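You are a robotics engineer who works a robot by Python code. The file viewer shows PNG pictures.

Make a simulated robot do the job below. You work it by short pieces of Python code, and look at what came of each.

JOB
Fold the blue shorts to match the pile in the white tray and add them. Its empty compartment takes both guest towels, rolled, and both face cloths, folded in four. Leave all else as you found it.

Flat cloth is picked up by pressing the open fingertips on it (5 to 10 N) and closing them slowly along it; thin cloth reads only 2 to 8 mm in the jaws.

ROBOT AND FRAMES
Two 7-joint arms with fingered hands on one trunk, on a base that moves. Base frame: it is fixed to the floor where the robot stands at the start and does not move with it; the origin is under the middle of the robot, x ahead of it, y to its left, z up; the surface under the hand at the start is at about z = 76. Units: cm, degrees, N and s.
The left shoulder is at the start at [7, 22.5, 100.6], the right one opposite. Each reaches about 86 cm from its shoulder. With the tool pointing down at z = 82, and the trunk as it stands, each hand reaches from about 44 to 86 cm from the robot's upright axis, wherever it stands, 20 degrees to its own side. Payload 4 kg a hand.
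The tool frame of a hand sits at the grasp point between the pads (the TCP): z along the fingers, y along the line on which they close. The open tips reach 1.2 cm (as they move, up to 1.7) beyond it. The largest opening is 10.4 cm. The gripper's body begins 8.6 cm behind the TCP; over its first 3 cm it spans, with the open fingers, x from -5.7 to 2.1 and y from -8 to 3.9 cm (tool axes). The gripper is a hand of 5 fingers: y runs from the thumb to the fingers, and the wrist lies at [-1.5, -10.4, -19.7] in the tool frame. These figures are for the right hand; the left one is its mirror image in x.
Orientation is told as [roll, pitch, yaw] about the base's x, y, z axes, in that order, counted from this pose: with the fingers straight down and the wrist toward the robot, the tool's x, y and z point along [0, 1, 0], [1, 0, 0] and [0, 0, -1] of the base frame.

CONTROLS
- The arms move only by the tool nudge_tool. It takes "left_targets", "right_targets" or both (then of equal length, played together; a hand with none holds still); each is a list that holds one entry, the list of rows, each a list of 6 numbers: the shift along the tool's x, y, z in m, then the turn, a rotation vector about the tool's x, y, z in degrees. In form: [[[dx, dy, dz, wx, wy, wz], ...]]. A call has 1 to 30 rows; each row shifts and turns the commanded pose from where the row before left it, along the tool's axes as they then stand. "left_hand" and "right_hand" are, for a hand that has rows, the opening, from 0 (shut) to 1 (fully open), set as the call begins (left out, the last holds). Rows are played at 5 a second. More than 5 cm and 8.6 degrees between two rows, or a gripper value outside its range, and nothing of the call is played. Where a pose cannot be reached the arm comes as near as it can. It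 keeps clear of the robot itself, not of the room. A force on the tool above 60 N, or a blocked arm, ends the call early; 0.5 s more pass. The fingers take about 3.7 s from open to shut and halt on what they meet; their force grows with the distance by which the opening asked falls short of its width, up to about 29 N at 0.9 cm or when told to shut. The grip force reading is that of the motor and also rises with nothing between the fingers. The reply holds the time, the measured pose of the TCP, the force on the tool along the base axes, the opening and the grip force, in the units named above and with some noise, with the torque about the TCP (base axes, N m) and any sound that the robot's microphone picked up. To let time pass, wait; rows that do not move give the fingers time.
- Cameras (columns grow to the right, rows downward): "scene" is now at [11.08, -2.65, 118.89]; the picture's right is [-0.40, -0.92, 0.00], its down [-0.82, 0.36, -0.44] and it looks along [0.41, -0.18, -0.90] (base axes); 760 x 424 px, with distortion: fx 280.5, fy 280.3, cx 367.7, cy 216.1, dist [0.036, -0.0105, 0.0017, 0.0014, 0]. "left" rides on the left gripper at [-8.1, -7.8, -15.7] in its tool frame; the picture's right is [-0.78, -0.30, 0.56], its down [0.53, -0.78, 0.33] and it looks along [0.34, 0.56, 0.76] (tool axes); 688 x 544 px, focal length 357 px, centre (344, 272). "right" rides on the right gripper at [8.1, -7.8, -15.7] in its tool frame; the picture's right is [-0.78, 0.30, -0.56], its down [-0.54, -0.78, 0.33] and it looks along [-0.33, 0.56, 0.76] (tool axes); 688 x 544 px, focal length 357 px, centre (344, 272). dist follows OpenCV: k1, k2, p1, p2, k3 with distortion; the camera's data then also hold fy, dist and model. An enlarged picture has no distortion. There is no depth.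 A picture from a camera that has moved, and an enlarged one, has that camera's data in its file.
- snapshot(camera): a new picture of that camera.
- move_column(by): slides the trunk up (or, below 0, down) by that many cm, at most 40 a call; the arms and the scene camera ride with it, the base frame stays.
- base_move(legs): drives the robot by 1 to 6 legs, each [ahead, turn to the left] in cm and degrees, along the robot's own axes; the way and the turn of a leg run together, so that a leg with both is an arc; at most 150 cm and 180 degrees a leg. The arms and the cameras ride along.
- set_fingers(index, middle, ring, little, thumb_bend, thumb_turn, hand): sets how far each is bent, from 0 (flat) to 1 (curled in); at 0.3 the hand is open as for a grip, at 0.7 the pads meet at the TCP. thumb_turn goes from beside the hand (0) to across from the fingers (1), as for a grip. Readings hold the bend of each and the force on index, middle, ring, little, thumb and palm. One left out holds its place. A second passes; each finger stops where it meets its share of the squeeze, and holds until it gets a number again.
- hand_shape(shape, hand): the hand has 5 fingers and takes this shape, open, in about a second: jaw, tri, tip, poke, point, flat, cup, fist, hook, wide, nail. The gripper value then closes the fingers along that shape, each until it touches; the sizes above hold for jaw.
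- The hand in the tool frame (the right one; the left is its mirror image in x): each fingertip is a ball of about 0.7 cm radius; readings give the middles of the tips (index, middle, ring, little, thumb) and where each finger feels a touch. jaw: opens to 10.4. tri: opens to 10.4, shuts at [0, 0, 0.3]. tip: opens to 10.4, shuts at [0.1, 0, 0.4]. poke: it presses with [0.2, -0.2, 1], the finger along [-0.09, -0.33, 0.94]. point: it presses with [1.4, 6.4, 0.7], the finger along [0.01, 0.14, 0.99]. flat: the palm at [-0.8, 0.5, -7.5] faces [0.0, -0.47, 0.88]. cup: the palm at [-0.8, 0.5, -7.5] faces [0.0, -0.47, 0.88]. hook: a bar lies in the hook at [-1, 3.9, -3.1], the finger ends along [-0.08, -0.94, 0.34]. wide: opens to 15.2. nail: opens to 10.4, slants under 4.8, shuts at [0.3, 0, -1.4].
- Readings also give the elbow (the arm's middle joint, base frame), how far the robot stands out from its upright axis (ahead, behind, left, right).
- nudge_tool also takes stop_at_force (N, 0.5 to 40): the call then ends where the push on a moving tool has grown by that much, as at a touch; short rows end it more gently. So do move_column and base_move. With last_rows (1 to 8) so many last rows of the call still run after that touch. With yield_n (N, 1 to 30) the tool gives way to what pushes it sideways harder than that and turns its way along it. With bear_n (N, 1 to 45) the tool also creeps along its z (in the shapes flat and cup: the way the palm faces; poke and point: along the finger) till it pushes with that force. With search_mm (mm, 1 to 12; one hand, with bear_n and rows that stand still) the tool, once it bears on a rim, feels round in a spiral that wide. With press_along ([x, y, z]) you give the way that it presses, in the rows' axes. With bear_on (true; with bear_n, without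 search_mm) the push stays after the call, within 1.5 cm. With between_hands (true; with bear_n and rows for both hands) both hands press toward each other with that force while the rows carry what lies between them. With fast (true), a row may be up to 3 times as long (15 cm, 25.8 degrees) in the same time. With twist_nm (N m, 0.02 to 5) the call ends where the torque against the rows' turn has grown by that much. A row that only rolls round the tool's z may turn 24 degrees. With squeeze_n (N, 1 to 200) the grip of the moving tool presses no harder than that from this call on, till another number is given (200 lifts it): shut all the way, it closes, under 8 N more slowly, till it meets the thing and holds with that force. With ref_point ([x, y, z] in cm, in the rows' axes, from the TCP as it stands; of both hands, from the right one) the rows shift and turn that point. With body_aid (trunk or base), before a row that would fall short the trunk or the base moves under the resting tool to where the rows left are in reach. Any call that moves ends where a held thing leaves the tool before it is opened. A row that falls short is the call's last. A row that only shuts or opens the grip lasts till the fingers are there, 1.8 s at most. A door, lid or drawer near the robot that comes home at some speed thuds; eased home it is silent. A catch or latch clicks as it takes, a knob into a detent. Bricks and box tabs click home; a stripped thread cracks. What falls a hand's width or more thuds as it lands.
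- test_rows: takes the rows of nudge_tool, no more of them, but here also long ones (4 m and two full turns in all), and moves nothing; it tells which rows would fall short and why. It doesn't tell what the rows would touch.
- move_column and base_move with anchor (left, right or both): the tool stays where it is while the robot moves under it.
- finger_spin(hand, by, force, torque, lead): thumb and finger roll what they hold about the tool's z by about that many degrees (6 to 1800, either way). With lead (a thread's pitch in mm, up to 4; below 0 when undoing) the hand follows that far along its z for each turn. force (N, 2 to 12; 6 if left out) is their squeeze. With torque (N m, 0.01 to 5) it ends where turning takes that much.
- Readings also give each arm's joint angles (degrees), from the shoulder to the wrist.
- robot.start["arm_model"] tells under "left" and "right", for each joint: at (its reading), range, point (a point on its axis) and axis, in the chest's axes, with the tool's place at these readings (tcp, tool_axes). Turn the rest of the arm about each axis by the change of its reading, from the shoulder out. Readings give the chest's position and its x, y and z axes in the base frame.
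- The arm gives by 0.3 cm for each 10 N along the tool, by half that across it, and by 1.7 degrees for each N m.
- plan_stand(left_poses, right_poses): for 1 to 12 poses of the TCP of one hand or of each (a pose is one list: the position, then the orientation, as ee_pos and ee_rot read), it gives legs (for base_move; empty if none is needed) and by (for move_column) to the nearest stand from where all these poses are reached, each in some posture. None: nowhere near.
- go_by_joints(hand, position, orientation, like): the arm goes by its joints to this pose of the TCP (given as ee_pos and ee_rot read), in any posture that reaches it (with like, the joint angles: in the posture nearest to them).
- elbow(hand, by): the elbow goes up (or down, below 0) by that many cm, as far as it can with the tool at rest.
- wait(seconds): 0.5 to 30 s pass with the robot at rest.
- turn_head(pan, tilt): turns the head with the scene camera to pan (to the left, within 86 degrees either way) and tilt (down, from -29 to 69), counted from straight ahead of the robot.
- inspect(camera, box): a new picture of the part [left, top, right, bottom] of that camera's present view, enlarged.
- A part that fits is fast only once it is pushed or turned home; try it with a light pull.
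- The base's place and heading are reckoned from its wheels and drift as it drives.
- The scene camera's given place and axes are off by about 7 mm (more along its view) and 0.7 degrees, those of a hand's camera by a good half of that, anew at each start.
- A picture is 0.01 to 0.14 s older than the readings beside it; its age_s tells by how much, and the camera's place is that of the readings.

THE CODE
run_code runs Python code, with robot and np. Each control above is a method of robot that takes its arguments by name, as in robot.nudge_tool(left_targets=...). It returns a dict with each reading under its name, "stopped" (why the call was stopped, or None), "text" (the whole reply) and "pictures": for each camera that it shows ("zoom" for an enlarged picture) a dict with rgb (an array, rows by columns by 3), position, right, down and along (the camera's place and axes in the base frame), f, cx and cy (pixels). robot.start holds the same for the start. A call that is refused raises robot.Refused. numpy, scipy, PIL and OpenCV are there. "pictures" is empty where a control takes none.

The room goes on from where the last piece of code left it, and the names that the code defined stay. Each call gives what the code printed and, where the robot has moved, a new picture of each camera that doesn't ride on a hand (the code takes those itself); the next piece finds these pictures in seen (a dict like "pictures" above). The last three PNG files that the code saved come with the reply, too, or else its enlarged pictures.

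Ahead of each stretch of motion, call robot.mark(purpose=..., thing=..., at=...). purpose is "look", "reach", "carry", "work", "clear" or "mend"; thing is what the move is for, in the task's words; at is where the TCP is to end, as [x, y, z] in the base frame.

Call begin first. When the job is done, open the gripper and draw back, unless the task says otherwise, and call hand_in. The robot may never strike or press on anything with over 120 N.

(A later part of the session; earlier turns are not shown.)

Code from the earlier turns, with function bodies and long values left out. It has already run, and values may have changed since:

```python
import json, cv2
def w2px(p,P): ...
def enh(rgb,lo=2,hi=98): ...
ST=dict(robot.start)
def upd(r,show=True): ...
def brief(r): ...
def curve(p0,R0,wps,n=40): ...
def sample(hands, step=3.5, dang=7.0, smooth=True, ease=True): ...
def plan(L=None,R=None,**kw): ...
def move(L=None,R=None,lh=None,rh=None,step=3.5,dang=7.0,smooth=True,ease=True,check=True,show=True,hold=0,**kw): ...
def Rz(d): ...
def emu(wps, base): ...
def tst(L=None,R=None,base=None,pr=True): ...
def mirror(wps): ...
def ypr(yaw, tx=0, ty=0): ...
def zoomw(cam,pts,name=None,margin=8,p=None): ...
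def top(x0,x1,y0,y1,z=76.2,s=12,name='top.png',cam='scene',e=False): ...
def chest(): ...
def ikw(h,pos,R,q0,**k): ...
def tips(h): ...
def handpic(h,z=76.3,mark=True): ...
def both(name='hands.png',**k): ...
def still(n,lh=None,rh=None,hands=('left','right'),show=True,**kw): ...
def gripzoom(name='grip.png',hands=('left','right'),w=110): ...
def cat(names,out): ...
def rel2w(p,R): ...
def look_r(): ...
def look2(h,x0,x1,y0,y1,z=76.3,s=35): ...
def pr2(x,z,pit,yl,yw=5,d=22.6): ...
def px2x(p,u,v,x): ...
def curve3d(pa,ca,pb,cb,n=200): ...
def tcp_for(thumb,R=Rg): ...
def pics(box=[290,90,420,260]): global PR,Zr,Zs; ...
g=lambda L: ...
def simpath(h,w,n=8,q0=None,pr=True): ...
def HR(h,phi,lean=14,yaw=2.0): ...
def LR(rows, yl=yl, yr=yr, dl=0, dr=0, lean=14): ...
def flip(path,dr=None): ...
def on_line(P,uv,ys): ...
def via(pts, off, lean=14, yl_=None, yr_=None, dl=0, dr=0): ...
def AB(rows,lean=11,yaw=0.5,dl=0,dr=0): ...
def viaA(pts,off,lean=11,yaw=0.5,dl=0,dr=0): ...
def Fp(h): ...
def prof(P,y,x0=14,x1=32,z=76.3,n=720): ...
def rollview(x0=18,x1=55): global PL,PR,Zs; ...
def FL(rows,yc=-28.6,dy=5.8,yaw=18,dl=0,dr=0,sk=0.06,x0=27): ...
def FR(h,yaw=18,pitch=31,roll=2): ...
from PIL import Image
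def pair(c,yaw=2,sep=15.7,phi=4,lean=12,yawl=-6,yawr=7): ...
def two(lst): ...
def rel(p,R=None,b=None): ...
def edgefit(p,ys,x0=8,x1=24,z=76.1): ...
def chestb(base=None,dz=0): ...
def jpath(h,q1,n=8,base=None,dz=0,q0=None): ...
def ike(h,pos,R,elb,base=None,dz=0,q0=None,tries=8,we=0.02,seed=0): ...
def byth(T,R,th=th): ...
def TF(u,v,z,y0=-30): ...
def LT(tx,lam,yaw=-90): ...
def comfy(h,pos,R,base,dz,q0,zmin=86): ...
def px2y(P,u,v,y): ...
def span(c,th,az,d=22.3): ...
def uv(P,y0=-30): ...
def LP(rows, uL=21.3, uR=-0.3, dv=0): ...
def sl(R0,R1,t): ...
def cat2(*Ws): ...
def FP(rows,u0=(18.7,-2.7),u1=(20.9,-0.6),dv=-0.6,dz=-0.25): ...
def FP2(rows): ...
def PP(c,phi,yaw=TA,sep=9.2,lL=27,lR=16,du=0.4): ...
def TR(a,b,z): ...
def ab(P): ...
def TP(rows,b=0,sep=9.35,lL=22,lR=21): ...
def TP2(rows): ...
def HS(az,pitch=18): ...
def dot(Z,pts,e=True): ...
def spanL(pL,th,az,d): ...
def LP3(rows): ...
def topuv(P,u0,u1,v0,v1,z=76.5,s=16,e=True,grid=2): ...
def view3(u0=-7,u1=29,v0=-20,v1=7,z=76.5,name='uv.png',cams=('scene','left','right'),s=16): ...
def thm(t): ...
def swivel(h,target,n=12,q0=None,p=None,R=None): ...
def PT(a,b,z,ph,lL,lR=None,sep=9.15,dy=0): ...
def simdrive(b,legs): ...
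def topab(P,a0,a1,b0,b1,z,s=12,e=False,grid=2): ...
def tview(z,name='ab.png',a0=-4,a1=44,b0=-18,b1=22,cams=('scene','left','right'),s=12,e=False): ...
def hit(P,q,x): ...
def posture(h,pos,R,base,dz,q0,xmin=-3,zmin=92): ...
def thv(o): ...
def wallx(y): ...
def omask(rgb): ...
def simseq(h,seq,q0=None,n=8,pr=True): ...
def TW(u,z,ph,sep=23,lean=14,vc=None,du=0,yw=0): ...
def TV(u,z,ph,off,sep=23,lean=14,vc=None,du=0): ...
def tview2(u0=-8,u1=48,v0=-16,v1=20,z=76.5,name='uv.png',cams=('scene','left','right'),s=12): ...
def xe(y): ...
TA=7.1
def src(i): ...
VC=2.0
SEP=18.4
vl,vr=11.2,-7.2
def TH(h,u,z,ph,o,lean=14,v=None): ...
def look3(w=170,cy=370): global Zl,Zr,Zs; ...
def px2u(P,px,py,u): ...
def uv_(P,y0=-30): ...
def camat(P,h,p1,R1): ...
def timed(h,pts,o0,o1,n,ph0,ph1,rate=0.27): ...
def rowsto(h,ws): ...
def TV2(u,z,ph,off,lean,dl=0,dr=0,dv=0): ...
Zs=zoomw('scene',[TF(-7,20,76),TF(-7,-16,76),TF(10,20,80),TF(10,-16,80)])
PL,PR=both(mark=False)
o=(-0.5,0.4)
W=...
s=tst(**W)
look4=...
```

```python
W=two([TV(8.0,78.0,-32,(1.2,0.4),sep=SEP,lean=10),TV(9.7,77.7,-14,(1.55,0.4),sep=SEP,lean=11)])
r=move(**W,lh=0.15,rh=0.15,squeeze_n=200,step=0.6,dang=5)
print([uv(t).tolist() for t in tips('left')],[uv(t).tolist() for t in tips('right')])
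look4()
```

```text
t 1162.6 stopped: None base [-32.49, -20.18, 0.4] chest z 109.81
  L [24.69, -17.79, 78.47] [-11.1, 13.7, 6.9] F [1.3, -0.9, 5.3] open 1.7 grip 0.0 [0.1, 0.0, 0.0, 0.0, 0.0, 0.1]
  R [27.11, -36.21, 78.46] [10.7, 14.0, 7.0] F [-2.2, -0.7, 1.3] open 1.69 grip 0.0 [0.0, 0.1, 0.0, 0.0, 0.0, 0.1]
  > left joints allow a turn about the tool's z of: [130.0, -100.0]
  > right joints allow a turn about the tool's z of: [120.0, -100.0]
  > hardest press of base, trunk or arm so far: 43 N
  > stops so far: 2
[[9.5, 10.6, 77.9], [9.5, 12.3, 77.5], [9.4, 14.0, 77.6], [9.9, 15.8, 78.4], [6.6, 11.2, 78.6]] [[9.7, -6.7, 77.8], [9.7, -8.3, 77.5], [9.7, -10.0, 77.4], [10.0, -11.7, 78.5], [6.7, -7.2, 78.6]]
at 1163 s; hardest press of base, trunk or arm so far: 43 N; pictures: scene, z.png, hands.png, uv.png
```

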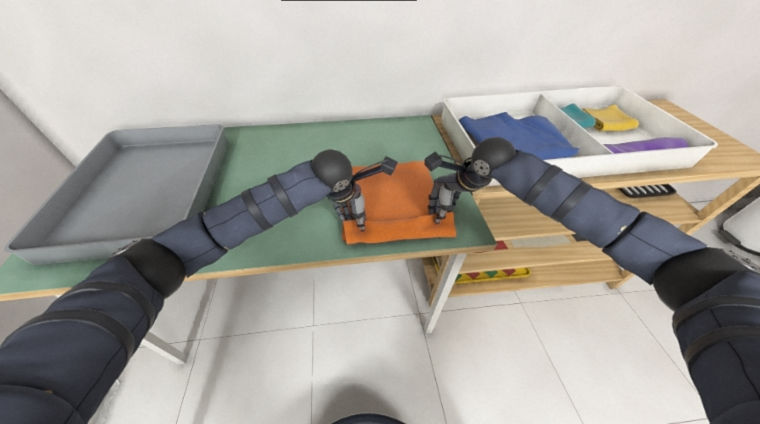

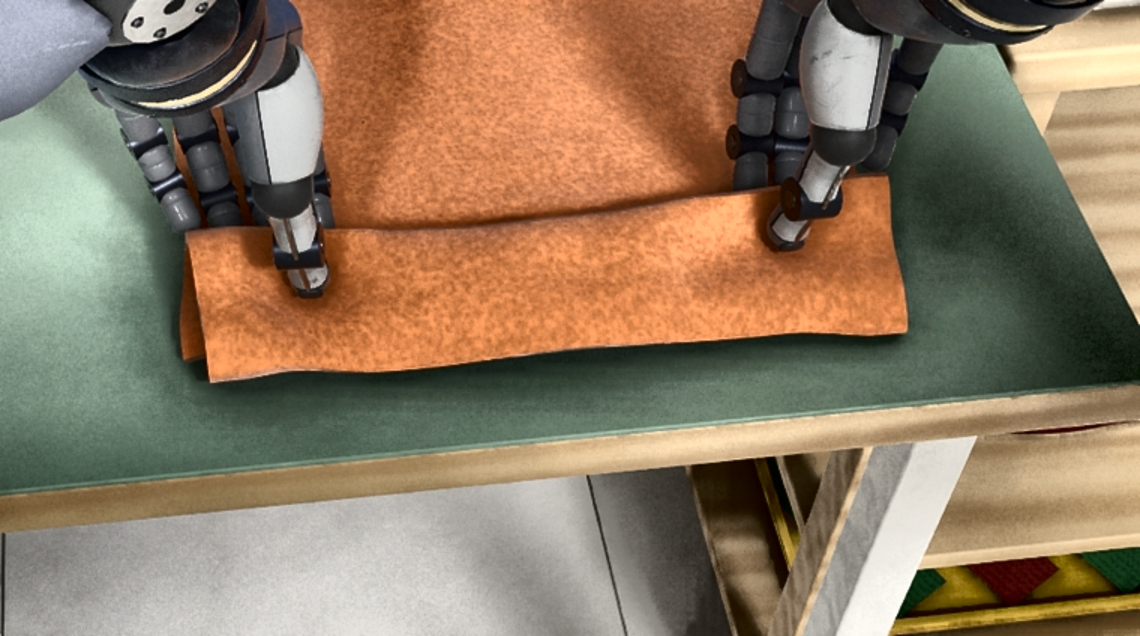

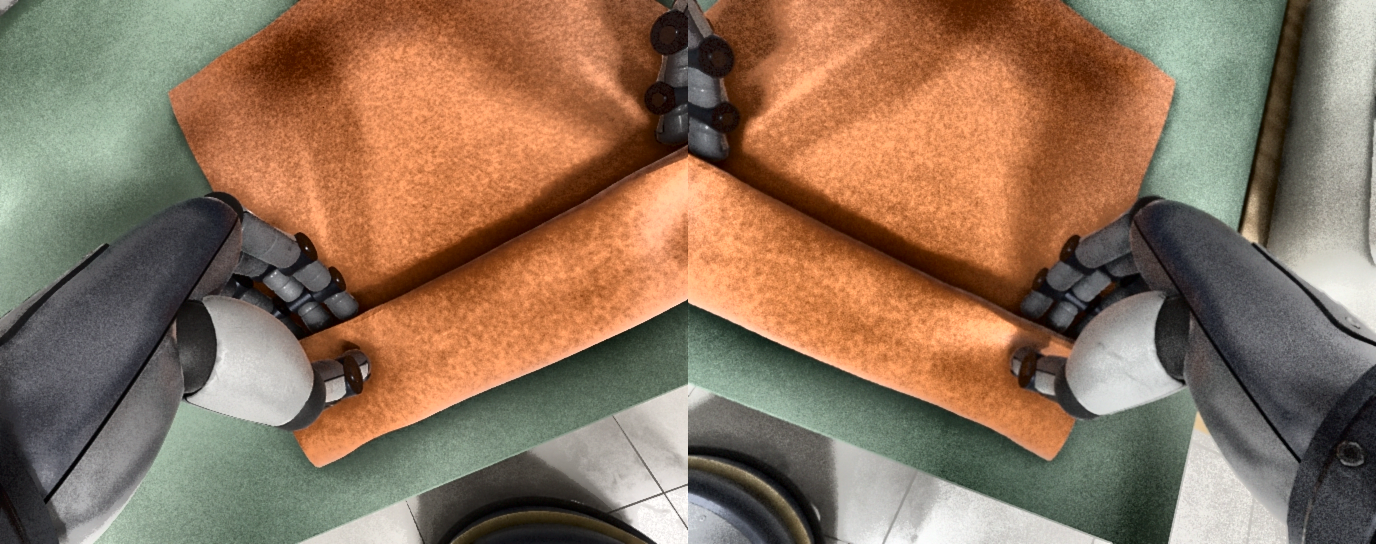

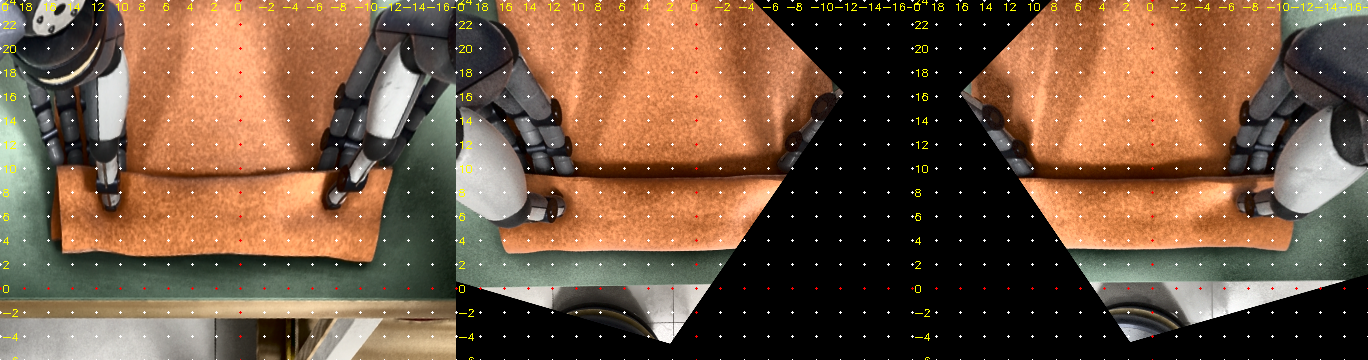

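```python
def gait(keys,o0,o1,sep0,sep1=None,lean=11,du=0,vc=None,rate=0.27,pr=True,ref='F'):
    # keys: (k,u,z,phi) of the fingertips' middle (ref F) or thumb tip (ref T); k = row number
    from scipy.interpolate import PchipInterpolator as PI
    K=np.array(keys,float);n=int(K[-1,0]);f=PI(K[:,0],K[:,1:],axis=0);sep1=sep1 or sep0;out=[]
    for k in range(1,n+1):
        u,z,ph=f(k);o=max(o1,o0-rate*0.2*k) if o1<o0 else min(o1,o0+rate*0.2*k)
        s=k/n;s=s*s*(3-2*s)
        off=(0.7+5.2*o,0.4) if ref=='F' else (-0.8-5.2*o,0.33)
        w=TV(u,z,ph,off,sep=sep0+(sep1-sep0)*s,lean=lean,du=du,vc=vc);out.append(w)
        if pr:
            p,R=w[1];print(k,round(o,2),'ph',round(ph),'T',uv(p+R@thv(o))[[0,2]],'F',uv(p+R@[0,0.7+5.2*o,0.4])[[0,2]])
    return out
def play(ws,o,hold=0,**kw):
    a=dict(left_targets=[rowsto('left',[w[0] for w in ws])+[[0.]*6]*hold],right_targets=[rowsto('right',[w[1] for w in ws])+[[0.]*6]*hold])
    t=robot.test_rows(**a)
    if 'every row is in reach' not in t['text']: print('NOT MOVED',t['text'][:600]);raise RuntimeError('reach')
    return upd(robot.nudge_tool(**a,left_hand=o,right_hand=o,**kw))
def ptips(): print([uv(t).tolist() for t in tips('left')],[uv(t).tolist() for t in tips('right')])
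A=gait([(0,9.65,77.7,-14),(2,10.2,78.3,-21),(4,10.5,78.9,-20),(6,10.6,79.0,-15),(8,10.5,78.85,-10),(10,10.3,78.2,-3),(12,10.2,77.6,2)],0.15,0.68,18.4,15.6)
robot.mark(purpose='work',thing='tuck in the core of the orange roll',at=TF(4.3,VC-7.8,77.8).round(1).tolist())
r=play(A,0.68);ptips();look4()
```

```text
1 0.2 ph -19 T [ 6.6 79.2] F [10. 78.]
2 0.26 ph -21 T [ 6.3 79.9] F [10.2 78.3]
3 0.31 ph -21 T [ 6.  80.4] F [10.4 78.7]
4 0.37 ph -20 T [ 5.5 80.8] F [10.5 78.9]
5 0.42 ph -18 T [ 5.  80.8] F [10.6 79. ]
6 0.47 ph -15 T [ 4.4 80.7] F [10.6 79. ]
7 0.53 ph -13 T [ 3.8 80.5] F [10.6 79. ]
8 0.58 ph -10 T [ 3.1 80.2] F [10.5 78.8]
9 0.64 ph -6 T [ 2.3 79.6] F [10.4 78.6]
10 0.68 ph -3 T [ 1.7 78.7] F [10.3 78.2]
11 0.68 ph 0 T [ 1.7 78. ] F [10.2 77.9]
12 0.68 ph 2 T [ 1.6 77.4] F [10.2 77.6]
t 1165.5 stopped: None base [-32.49, -20.18, 0.4] chest z 109.78
  L [22.68, -19.51, 77.84] [-11.2, -2.0, 7.2] F [0.5, -1.4, 2.5] open 7.03 grip 0.2 [0.1, 0.1, 0.0, 0.1, 0.1, 0.1]
  R [24.59, -35.04, 77.76] [11.3, -1.9, 7.0] F [0.6, -0.6, 1.3] open 6.91 grip 0.2 [0.1, 0.0, 0.1, 0.1, 0.0, 0.0]
  > left joints allow a turn about the tool's z of: [220.0, -110.0]
  > right joints allow a turn about the tool's z of: [140.0, -190.0]
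  > hardest press of base, trunk or arm so far: 43 N
  > stops so far: 2
[[10.2, 9.2, 77.7], [10.4, 10.8, 77.4], [10.2, 12.6, 77.4], [10.4, 14.2, 78.4], [1.6, 9.7, 77.4]] [[10.2, -5.1, 77.6], [10.2, -6.8, 77.3], [10.3, -8.6, 77.4], [10.5, -10.4, 78.3], [1.6, -5.8, 77.3]]
at 1165 s; hardest press of base, trunk or arm so far: 43 N; pictures: scene, z.png, hands.png, uv.png
```

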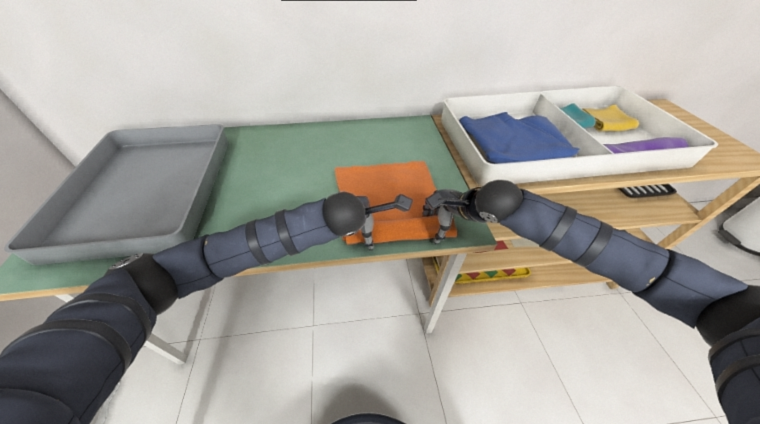

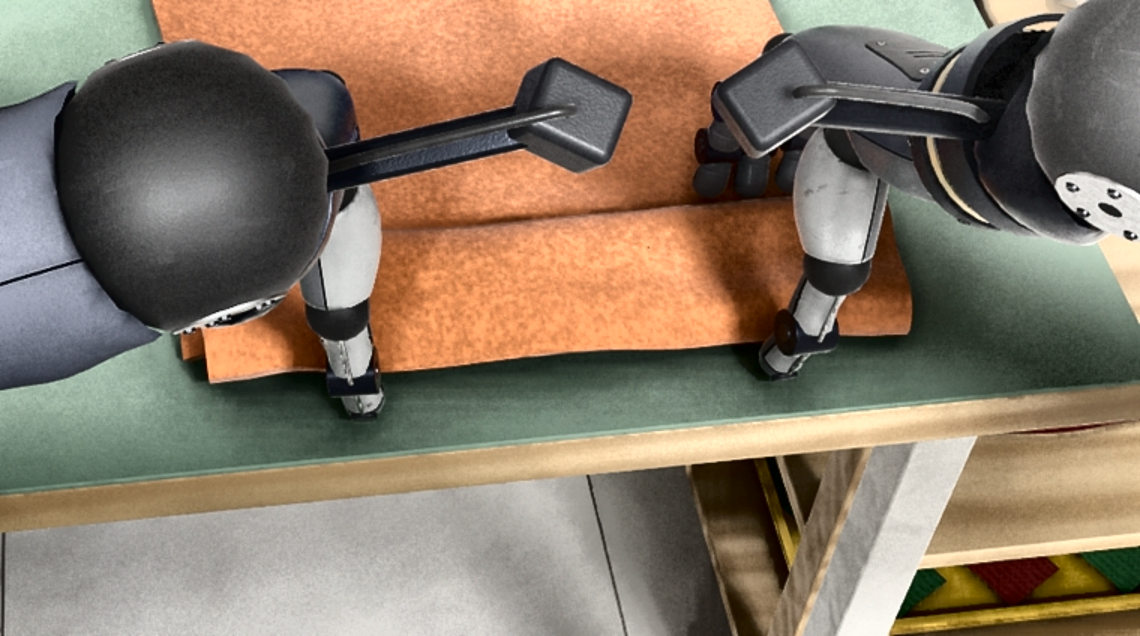

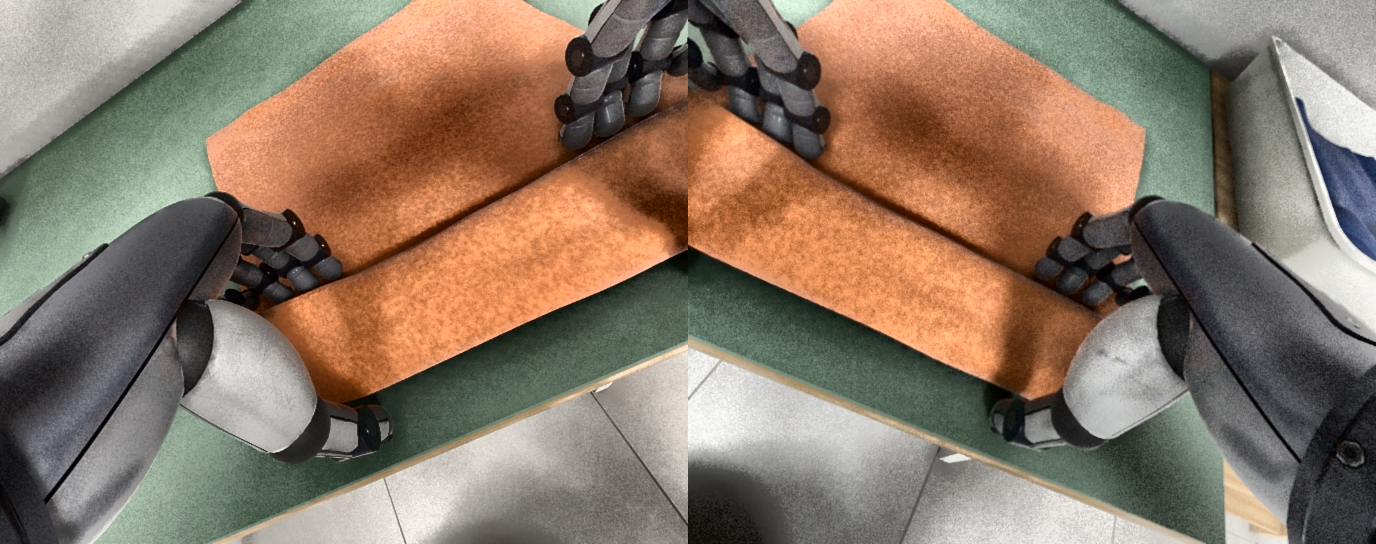

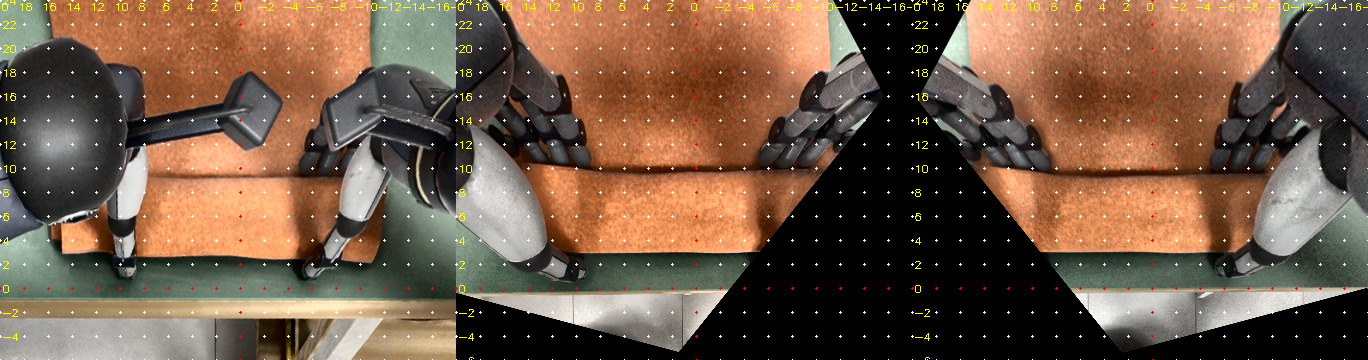

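```python
B=gait([(0,1.6,77.35,2),(2,1.8,77.4,4),(5,2.0,77.4,4.3),(8,2.1,77.35,4.5)],0.68,0.29,15.6,ref='T')
r=play(B,0.29);ptips();look4()
```

```text
1 0.63 ph 3 T [ 1.7 77.4] F [ 9.7 77.8]
2 0.57 ph 4 T [ 1.8 77.4] F [ 9.2 77.9]
3 0.52 ph 4 T [ 1.9 77.4] F [ 8.8 77.8]
4 0.46 ph 4 T [ 1.9 77.4] F [ 8.3 77.8]
5 0.41 ph 4 T [ 2.  77.4] F [ 7.8 77.8]
6 0.36 ph 4 T [ 2.  77.4] F [ 7.2 77.7]
7 0.3 ph 4 T [ 2.1 77.4] F [ 6.7 77.7]
8 0.29 ph 4 T [ 2.1 77.4] F [ 6.6 77.6]
t 1167.5 stopped: None base [-32.49, -20.18, 0.4] chest z 109.78
  L [21.12, -19.6, 77.85] [-10.8, -4.6, 7.2] F [1.1, -0.9, 3.2] open 1.78 grip 1.1 [0.0, 0.0, 0.1, 0.1, 0.0, 0.0]
  R [23.18, -35.34, 78.13] [10.9, -4.9, 7.3] F [1.9, -0.1, 3.3] open 1.79 grip 1.6 [0.0, 0.1, 0.0, 0.0, 0.1, 0.0]
  > left joints allow a turn about the tool's z of: [70.0, -100.0]
  > right joints allow a turn about the tool's z of: [130.0, -200.0]
  > hardest press of base, trunk or arm so far: 43 N
  > stops so far: 2
[[5.7, 9.3, 77.8], [6.0, 11.0, 77.5], [5.5, 12.7, 77.3], [5.6, 14.4, 78.3], [3.0, 9.8, 77.6]] [[6.0, -5.3, 77.9], [6.2, -6.9, 77.6], [5.7, -8.6, 77.5], [5.8, -10.5, 78.6], [2.9, -5.8, 77.7]]
at 1168 s; hardest press of base, trunk or arm so far: 43 N; pictures: scene, z.png, hands.png, uv.png
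```

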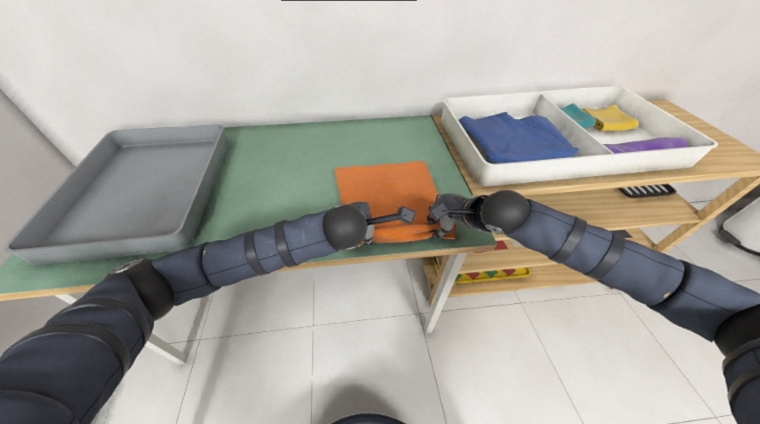

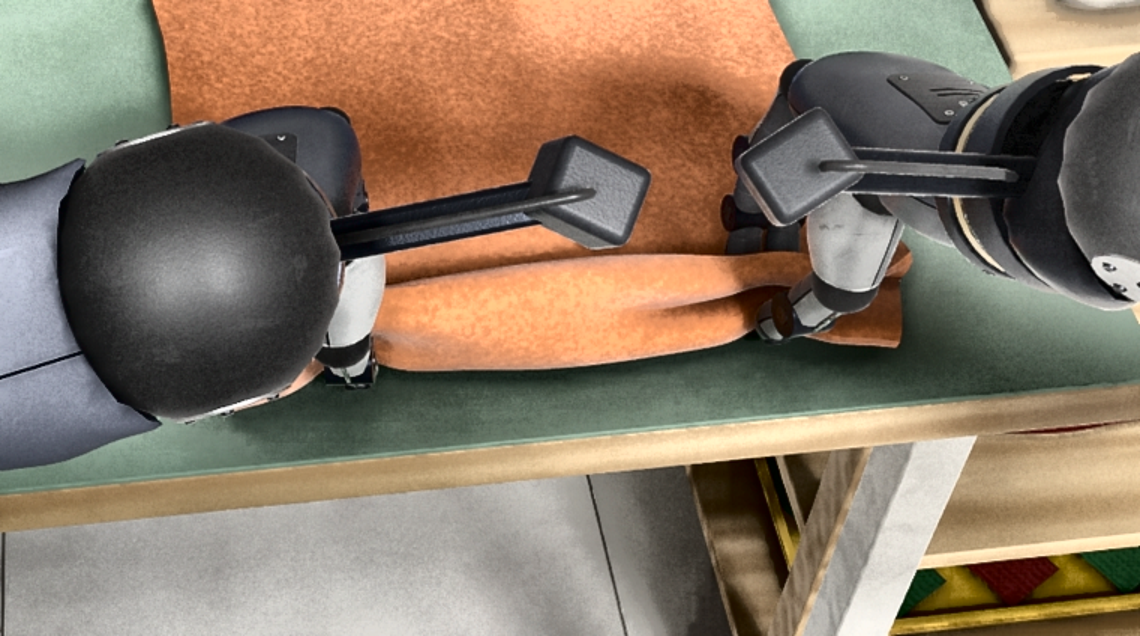

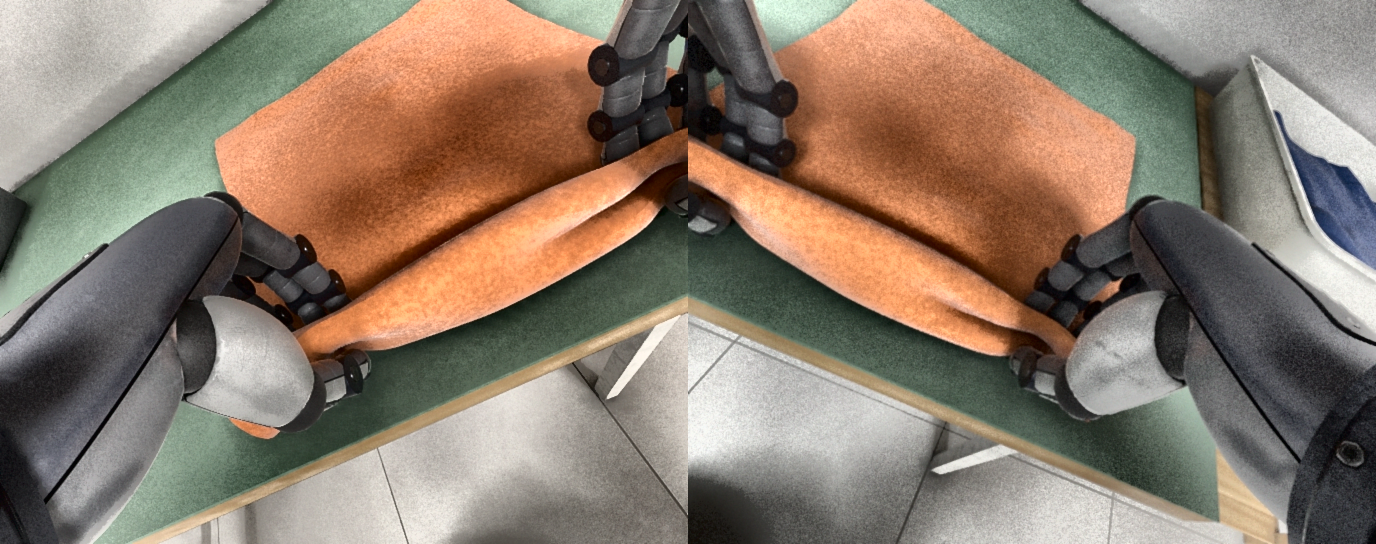

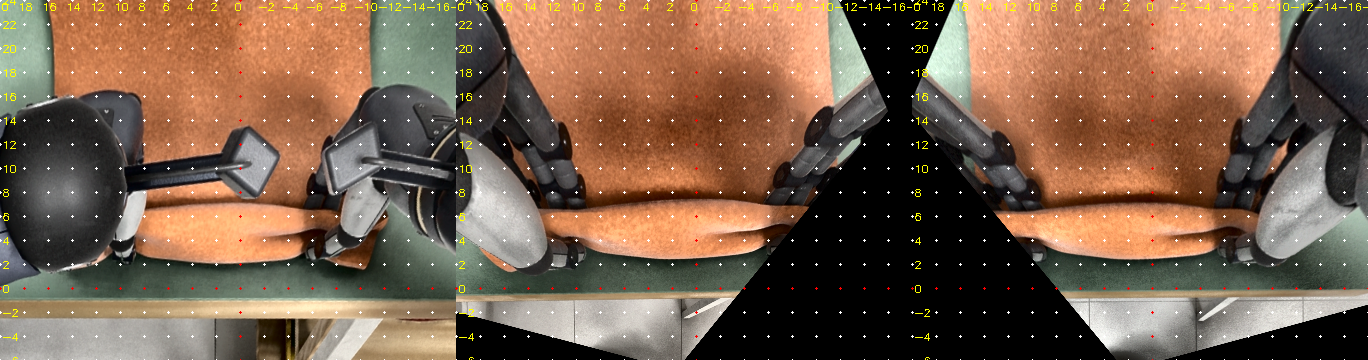

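```python
Z1=zoomw('scene',[TF(0,0,76),TF(0,-13,76),TF(9,0,80),TF(9,-13,80)])
Z2=robot.inspect(camera='left',box=[500,90,688,250])['pictures']['zoom'];Z3=robot.inspect(camera='right',box=[200,240,420,420])['pictures']['zoom']
Z4=robot.inspect(camera='right',box=[0,110,170,260])['pictures']['zoom'];Z5=robot.inspect(camera='left',box=[220,260,450,450])['pictures']['zoom']
g=lambda Z:(255*(Z['rgb']/255.)**0.75).astype(np.uint8)
Image.fromarray(g(Z1)).resize((1140,636)).save('z.png')
def hs_(*Zz):
    H=max(z['rgb'].shape[0] for z in Zz);return np.hstack([np.pad(g(z),((0,H-z['rgb'].shape[0]),(0,0),(0,0))) for z in Zz])
Image.fromarray(hs_(Z2,Z3)).save('r.png');Image.fromarray(hs_(Z5,Z4)).save('l.png')
print(ST['left_bend'],ST['right_bend'],r['text'][:1500])
```

```text
[0.66, 0.65, 0.68, 0.68, 0.63, 1.0] [0.64, 0.64, 0.66, 0.67, 0.63, 1.0] t: 1167.5
left_ee_pos: [21.12, -19.6, 77.85]
left_ee_rot: [-10.8, -4.6, 7.2]
left_ft_force: [1.1, -0.9, 3.2]
left_ft_torque: [0.18, 0.16, 0.26]
left_opening: 1.78
left_finger_force: 1.1
left_shape: jaw
left_bend: [0.66, 0.65, 0.68, 0.68, 0.63, 1.0]
left_finger forces: [0.0, 0.0, 0.1, 0.1, 0.0, 0.0]
left_fingertips: [[-0.59, 1.21, 0.3], [1.1, 1.54, 0.27], [2.81, 1.01, 0.06], [4.37, 1.25, -1.2], [-0.09, -1.43, 0.18]]
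left_joint angles: [54.0, 22.6, -73.5, 106.6, 18.3, -84.2, 85.1]
left_elbow: [-0.5, 13.5, 91.9]
right_ee_pos: [23.18, -35.34, 78.13]
right_ee_rot: [10.9, -4.9, 7.3]
right_ft_force: [1.9, -0.1, 3.3]
right_ft_torque: [-0.01, -0.15, -0.11]
right_opening: 1.79
right_finger_force: 1.6
right_shape: jaw
right_bend: [0.64, 0.64, 0.66, 0.67, 0.63, 1.0]
right_finger forces: [0.0, 0.1, 0.0, 0.0, 0.1, 0.0]
right_fingertips: [[0.52, 1.47, 0.43], [-1.04, 1.58, 0.43], [-2.78, 1.12, 0.18], [-4.39, 1.29, -1.23], [0.05, -1.63, 0.28]]
right_joint angles: [51.1, 49.6, -65.8, 110.2, 37.3, -57.6, 58.9]
right_elbow: [-7.3, -66.5, 96.1]
left joints allow a turn about the tool's z of: [70.0, -100.0]
right joints allow a turn about the tool's z of: [130.0, -200.0]
trunk travel left (down, up): [-59.2, 34.8]
robot x, y, heading: [-32.49, -20.18, 0.4]
stands out: [61.0, 27.0, 40.0, 54.0]
chest position: [-32.82, -20.18, 109.78]
chest axes: [[1.0, 0.0062, 0.0001], [-0.0062, 1.0, 0.0], [-0.0001, 0.0, 1.0]]
head pan, tilt: [0.1, 48.1]
hardest press of base, trunk or arm so far: 43 N
stops so far
at 1168 s; hardest press of base, trunk or arm so far: 43 N; pictures: z.png, r.png, l.png
```

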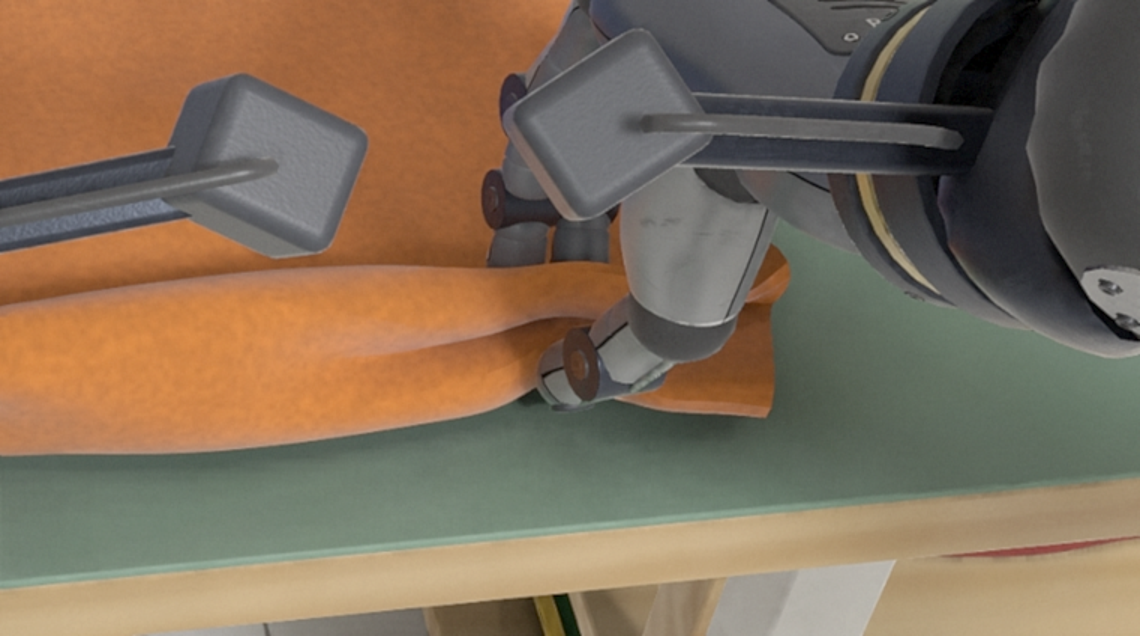

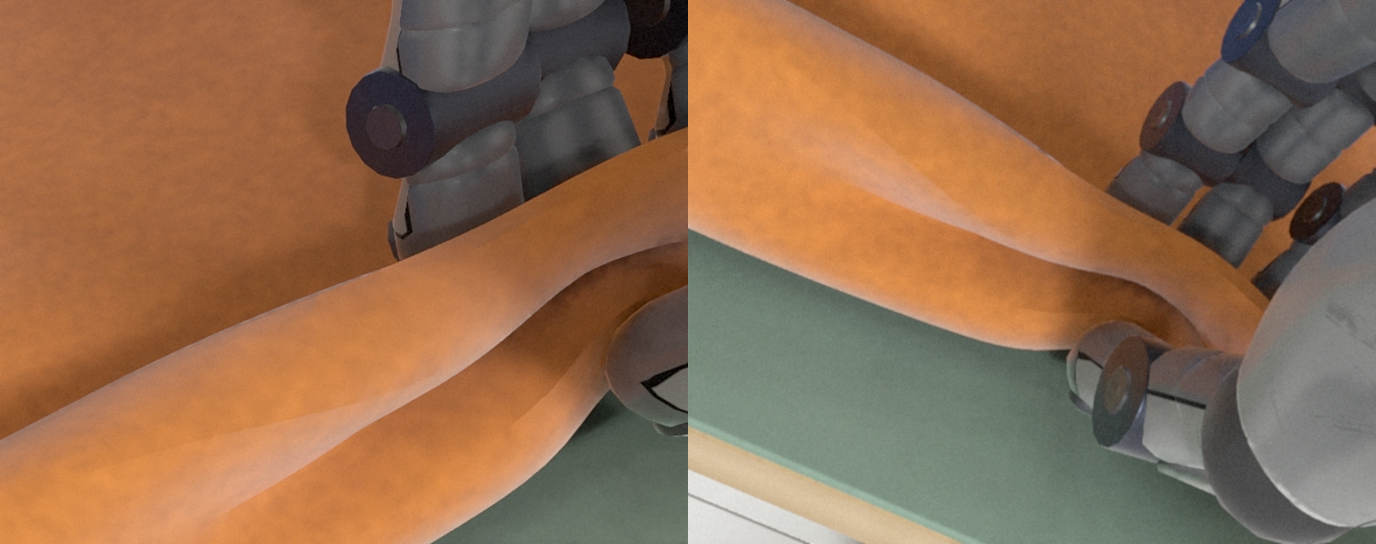

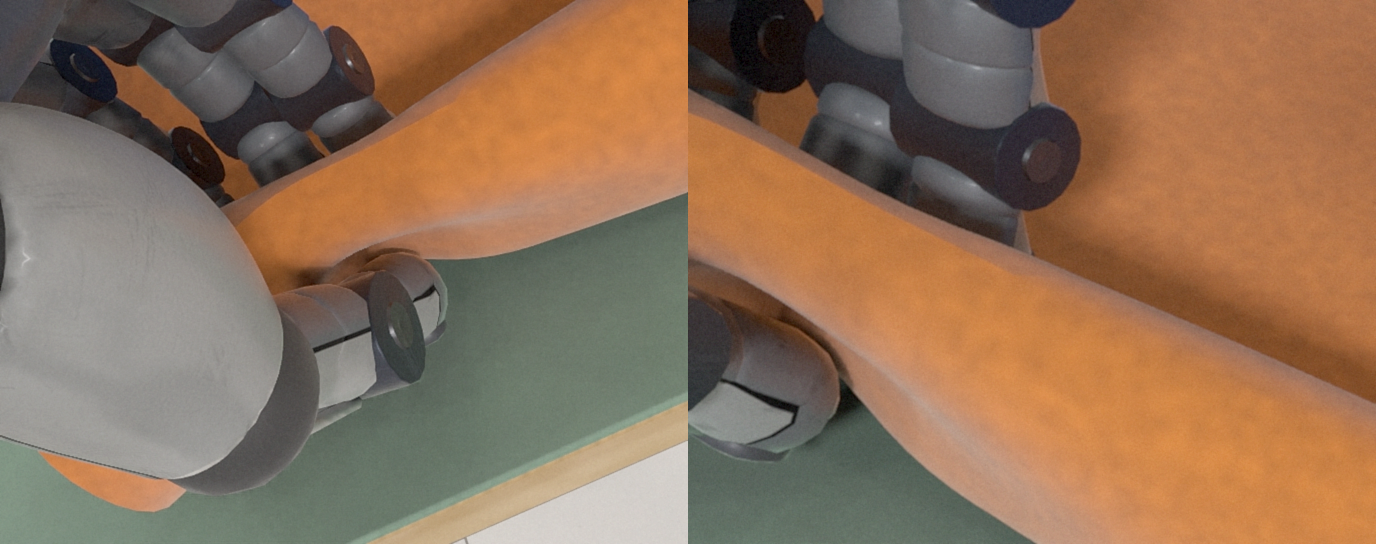

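```python
def stereo(u0,u1,vs,z0=76.0,z1=82.5,half=1.2,name='prof.png',cams=('left','right'),zm=78.5):
    import matplotlib
    res=[]
    for v in vs:
        pts=[TF(u,v+d,z) for u in (u0,u1) for d in (-half-.3,half+.3) for z in (z0,z1)]
        Ps=[zoomw(c,pts) for c in cams]
        us=np.arange(u0,u1,0.04);zs=np.arange(z0,z1,0.06);ds=np.arange(-half,half,0.04)
        G=[]
        for P in Ps:
            g=np.log(P['rgb'].astype(np.float32)[...,0]+P['rgb'][...,1]+20.)
            cpx=w2px(P,TF((u0+u1)/2,v,zm));sc=np.linalg.norm(w2px(P,TF((u0+u1)/2,v+0.1,zm))-cpx)
            G.append(cv2.GaussianBlur(g,(0,0),max(0.7,0.35*sc))-cv2.GaussianBlur(g,(0,0),2.5*sc))
        S=np.zeros((len(zs),len(us)),np.float32)
        U,D=np.meshgrid(us,ds)
        for i,z in enumerate(zs):
            X=TF(0,0,z)+U[...,None]*(Rz(TA)@[1,0,0])+(v+D)[...,None]*(Rz(TA)@[0,1,0])
            I=[]
            for P,g in zip(Ps,G):
                q=w2px(P,X.reshape(-1,3)).astype(np.float32).reshape(*U.shape,2);a=cv2.remap(g,q[...,0],q[...,1],cv2.INTER_LINEAR)
                a=a-cv2.GaussianBlur(a,(1,31),8);I.append(a)
            n=lambda x:cv2.GaussianBlur(x.sum(0)[None],(0,0),2.0)[0]
            S[i]=n(I[0]*I[1])/np.sqrt(n(I[0]**2)*n(I[1]**2)+1e-9)
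        im=cv2.resize(np.clip(S[::-1],0,1)**1.5*255,(int((u1-u0)*40),int((z1-z0)*40))).astype(np.uint8);im=np.stack([im]*3,-1).copy()
        for u in range(int(np.ceil(u0)),int(u1)+1):
            for z in range(int(np.ceil(z0)),int(z1)+1): cv2.circle(im,(int((u-u0)*40),int((z1-z)*40)),1,(255,80,80),-1)
            cv2.putText(im,str(u),(int((u-u0)*40)-4,12),0,0.4,(255,255,0),1)
        for z in range(int(np.ceil(z0)),int(z1)+1): cv2.putText(im,str(z),(0,int((z1-z)*40)+4),0,0.4,(255,255,0),1)
        cv2.putText(im,'v=%g'%v,(40,35),0,0.6,(0,255,255),1);res.append(im)
    while len(res)%3: res.append(res[0]*0)
    Image.fromarray(np.vstack([np.hstack(res[i:i+3]) for i in range(0,len(res),3)])).save(name)
try:
    import matplotlib
except Exception as e:
    import sys,types;sys.modules['matplotlib']=types.ModuleType('matplotlib')
stereo(0,11,[8,6,3,0,-2,-4])
```

```text
at 1168 s; hardest press of base, trunk or arm so far: 43 N; pictures: prof.png
```

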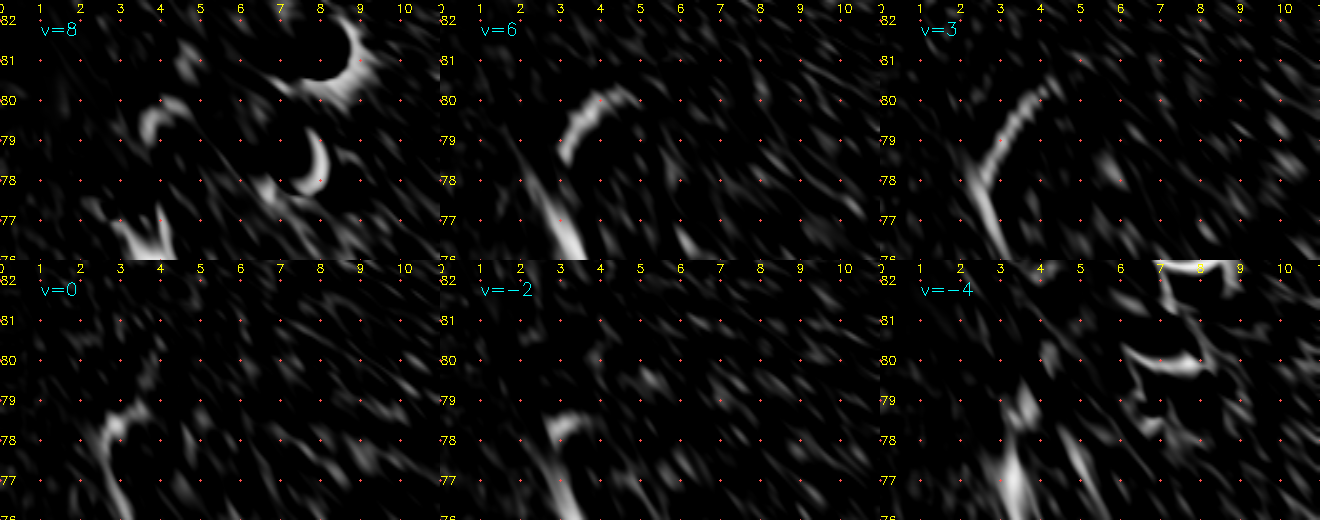

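```python
oo=0.16
Cc=gait([(0,5.9,77.65,4.5),(4,6.7,77.9,-18),(9,7.8,78.1,-42)],oo,oo,15.6,lean=11)
simpath('left',[Cc[-1][0]]);simpath('right',[Cc[-1][1]])
robot.mark(purpose='work',thing='roll the orange guest towel',at=Cc[-1][1][0].round(1).tolist())
a=dict(left_targets=[rowsto('left',[w[0] for w in Cc])],right_targets=[rowsto('right',[w[1] for w in Cc])])
t=robot.test_rows(**a);print(t['text'][:200])
if 'every row is in reach' in t['text']:
    r=upd(robot.nudge_tool(**a));ptips();look4(0,18)
```

```text
1 0.16 ph -1 T [ 2.9 77.9] F [ 6.1 77.7]
2 0.16 ph -7 T [ 3.2 78.2] F [ 6.3 77.8]
3 0.16 ph -13 T [ 3.4 78.6] F [ 6.5 77.8]
4 0.16 ph -18 T [ 3.7 78.9] F [ 6.7 77.9]
5 0.16 ph -23 T [ 4.  79.3] F [ 6.9 77.9]
6 0.16 ph -28 T [ 4.4 79.5] F [ 7.1 78. ]
7 0.16 ph -33 T [ 4.7 79.8] F [ 7.3 78. ]
8 0.16 ph -38 T [ 5.1 80.1] F [ 7.6 78.1]
9 0.16 ph -42 T [ 5.5 80.3] F [ 7.8 78.1]
[ 65.1   9.3 -59.8  62.   65.  -95.   58.1] 0.0 elbow [ 4.2  6.2 96.9]
[ 71.   24.2 -69.1  59.   78.5 -92.   31.9] 0.01 elbow [  3.8 -54.2 100.4]
every row is in reach
left fingertips at the last pose, as now bent (base frame): [[24.5, -19.9, 78.4], [24.2, -18.3, 78.1], [23.6, -16.6, 78.3], [24.1, -14.8, 78.9], [22.4, -19.6, 80.3]]
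right finger
t 1170.0 stopped: stopped in row 9 (right hand): the held thing left the tool; the commanded pose is now the measured one base [-32.49, -20.18, 0.4] chest z 109.73
  L [23.58, -19.4, 79.47] [-11.0, 42.1, 6.9] F [2.8, 2.4, 4.7] open 1.9 grip 0.5 [0.0, 0.0, 0.0, 0.0, 0.1, 0.0]
  R [25.37, -34.96, 79.18] [10.8, 42.5, 6.8] F [-0.2, -1.5, 0.5] open 2.78 grip 0.1 [0.0, 0.0, 0.0, 0.1, 0.0, 0.0]
  > left joints allow a turn about the tool's z of: [90.0, -50.0]
  > right joints allow a turn about the tool's z of: [70.0, -60.0]
  > hardest press of base, trunk or arm so far: 43 N
  > stops so far: 2
  > stopped in row 9 (right hand): the held thing left the tool; the commanded pose is now the measured one
[[7.9, 9.1, 78.5], [7.6, 10.8, 78.1], [7.2, 12.6, 78.4], [7.9, 14.3, 79.1], [5.4, 9.7, 80.4]] [[8.1, -5.2, 77.5], [7.8, -6.8, 77.4], [7.6, -8.4, 77.7], [8.7, -10.3, 77.9], [5.0, -5.9, 80.5]]
at 1170 s; hardest press of base, trunk or arm so far: 43 N; pictures: scene, z.png, hands.png, uv.png
```

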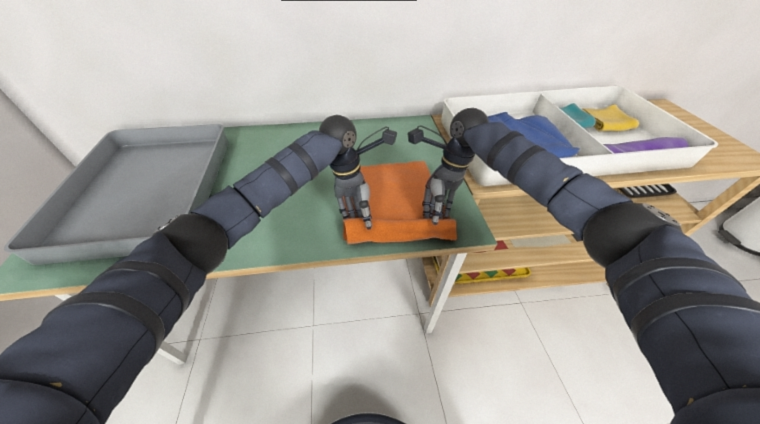

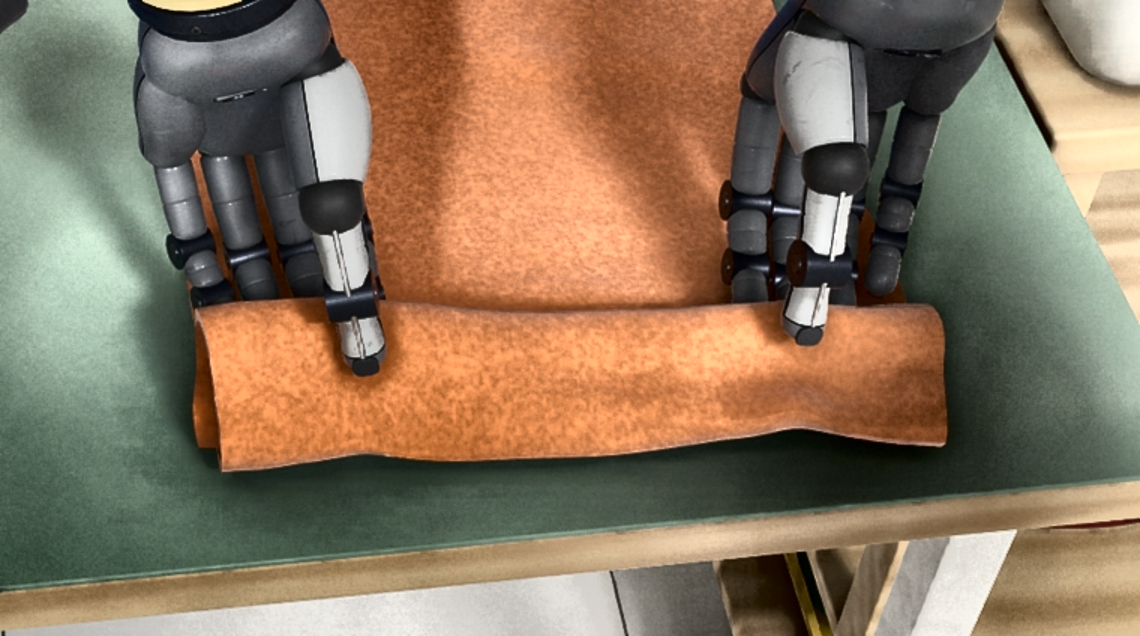

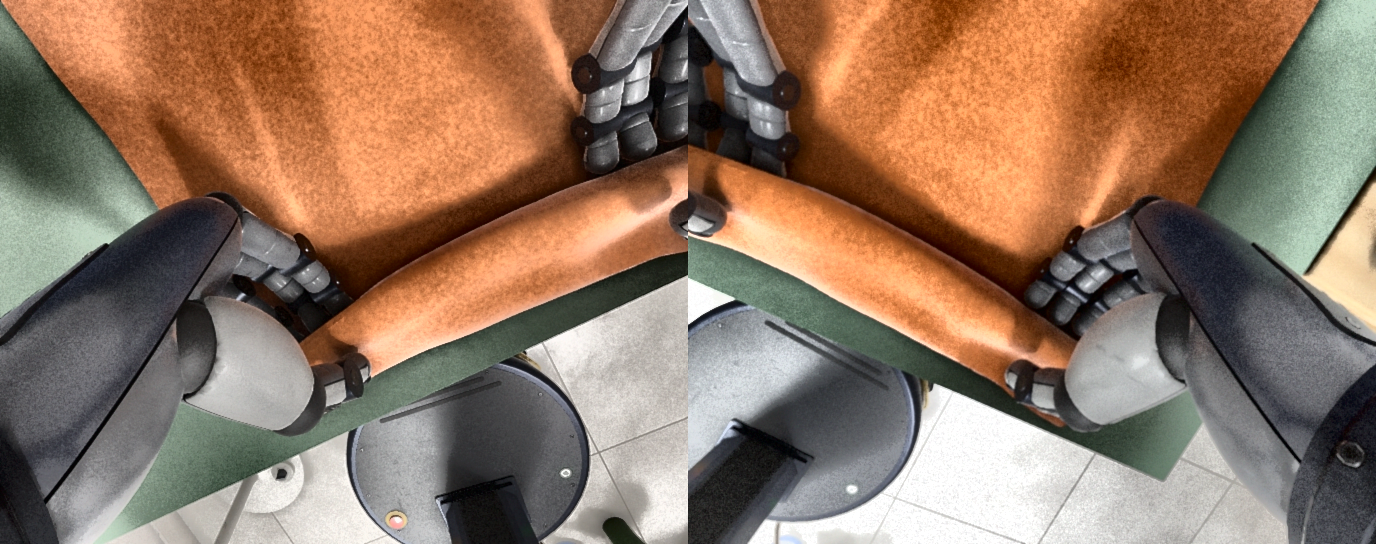

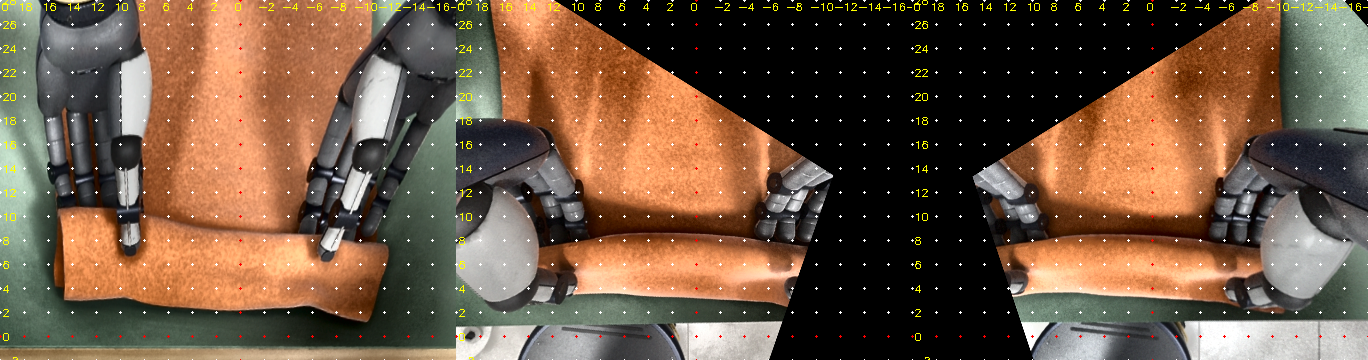

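```python
stereo(1,12,[7.5,5,2.5,0,-2,-4])
Z1=zoomw('scene',[TF(0,0,76),TF(0,-14,76),TF(9,0,80),TF(9,-14,80)]);Z0=zoomw('scene',[TF(0,5,76),TF(0,19,76),TF(9,5,80),TF(9,19,80)])
Image.fromarray(hs_(Z0,Z1)).save('z.png');print(uv(PL['position']),uv(PR['position']),uv(Z0['position']))
```

```text
[12.5  4.9 97.2] [12.5 -0.8 96.9] [-35.8  14.5 130.1]
at 1170 s; hardest press of base, trunk or arm so far: 43 N; pictures: prof.png, z.png
```

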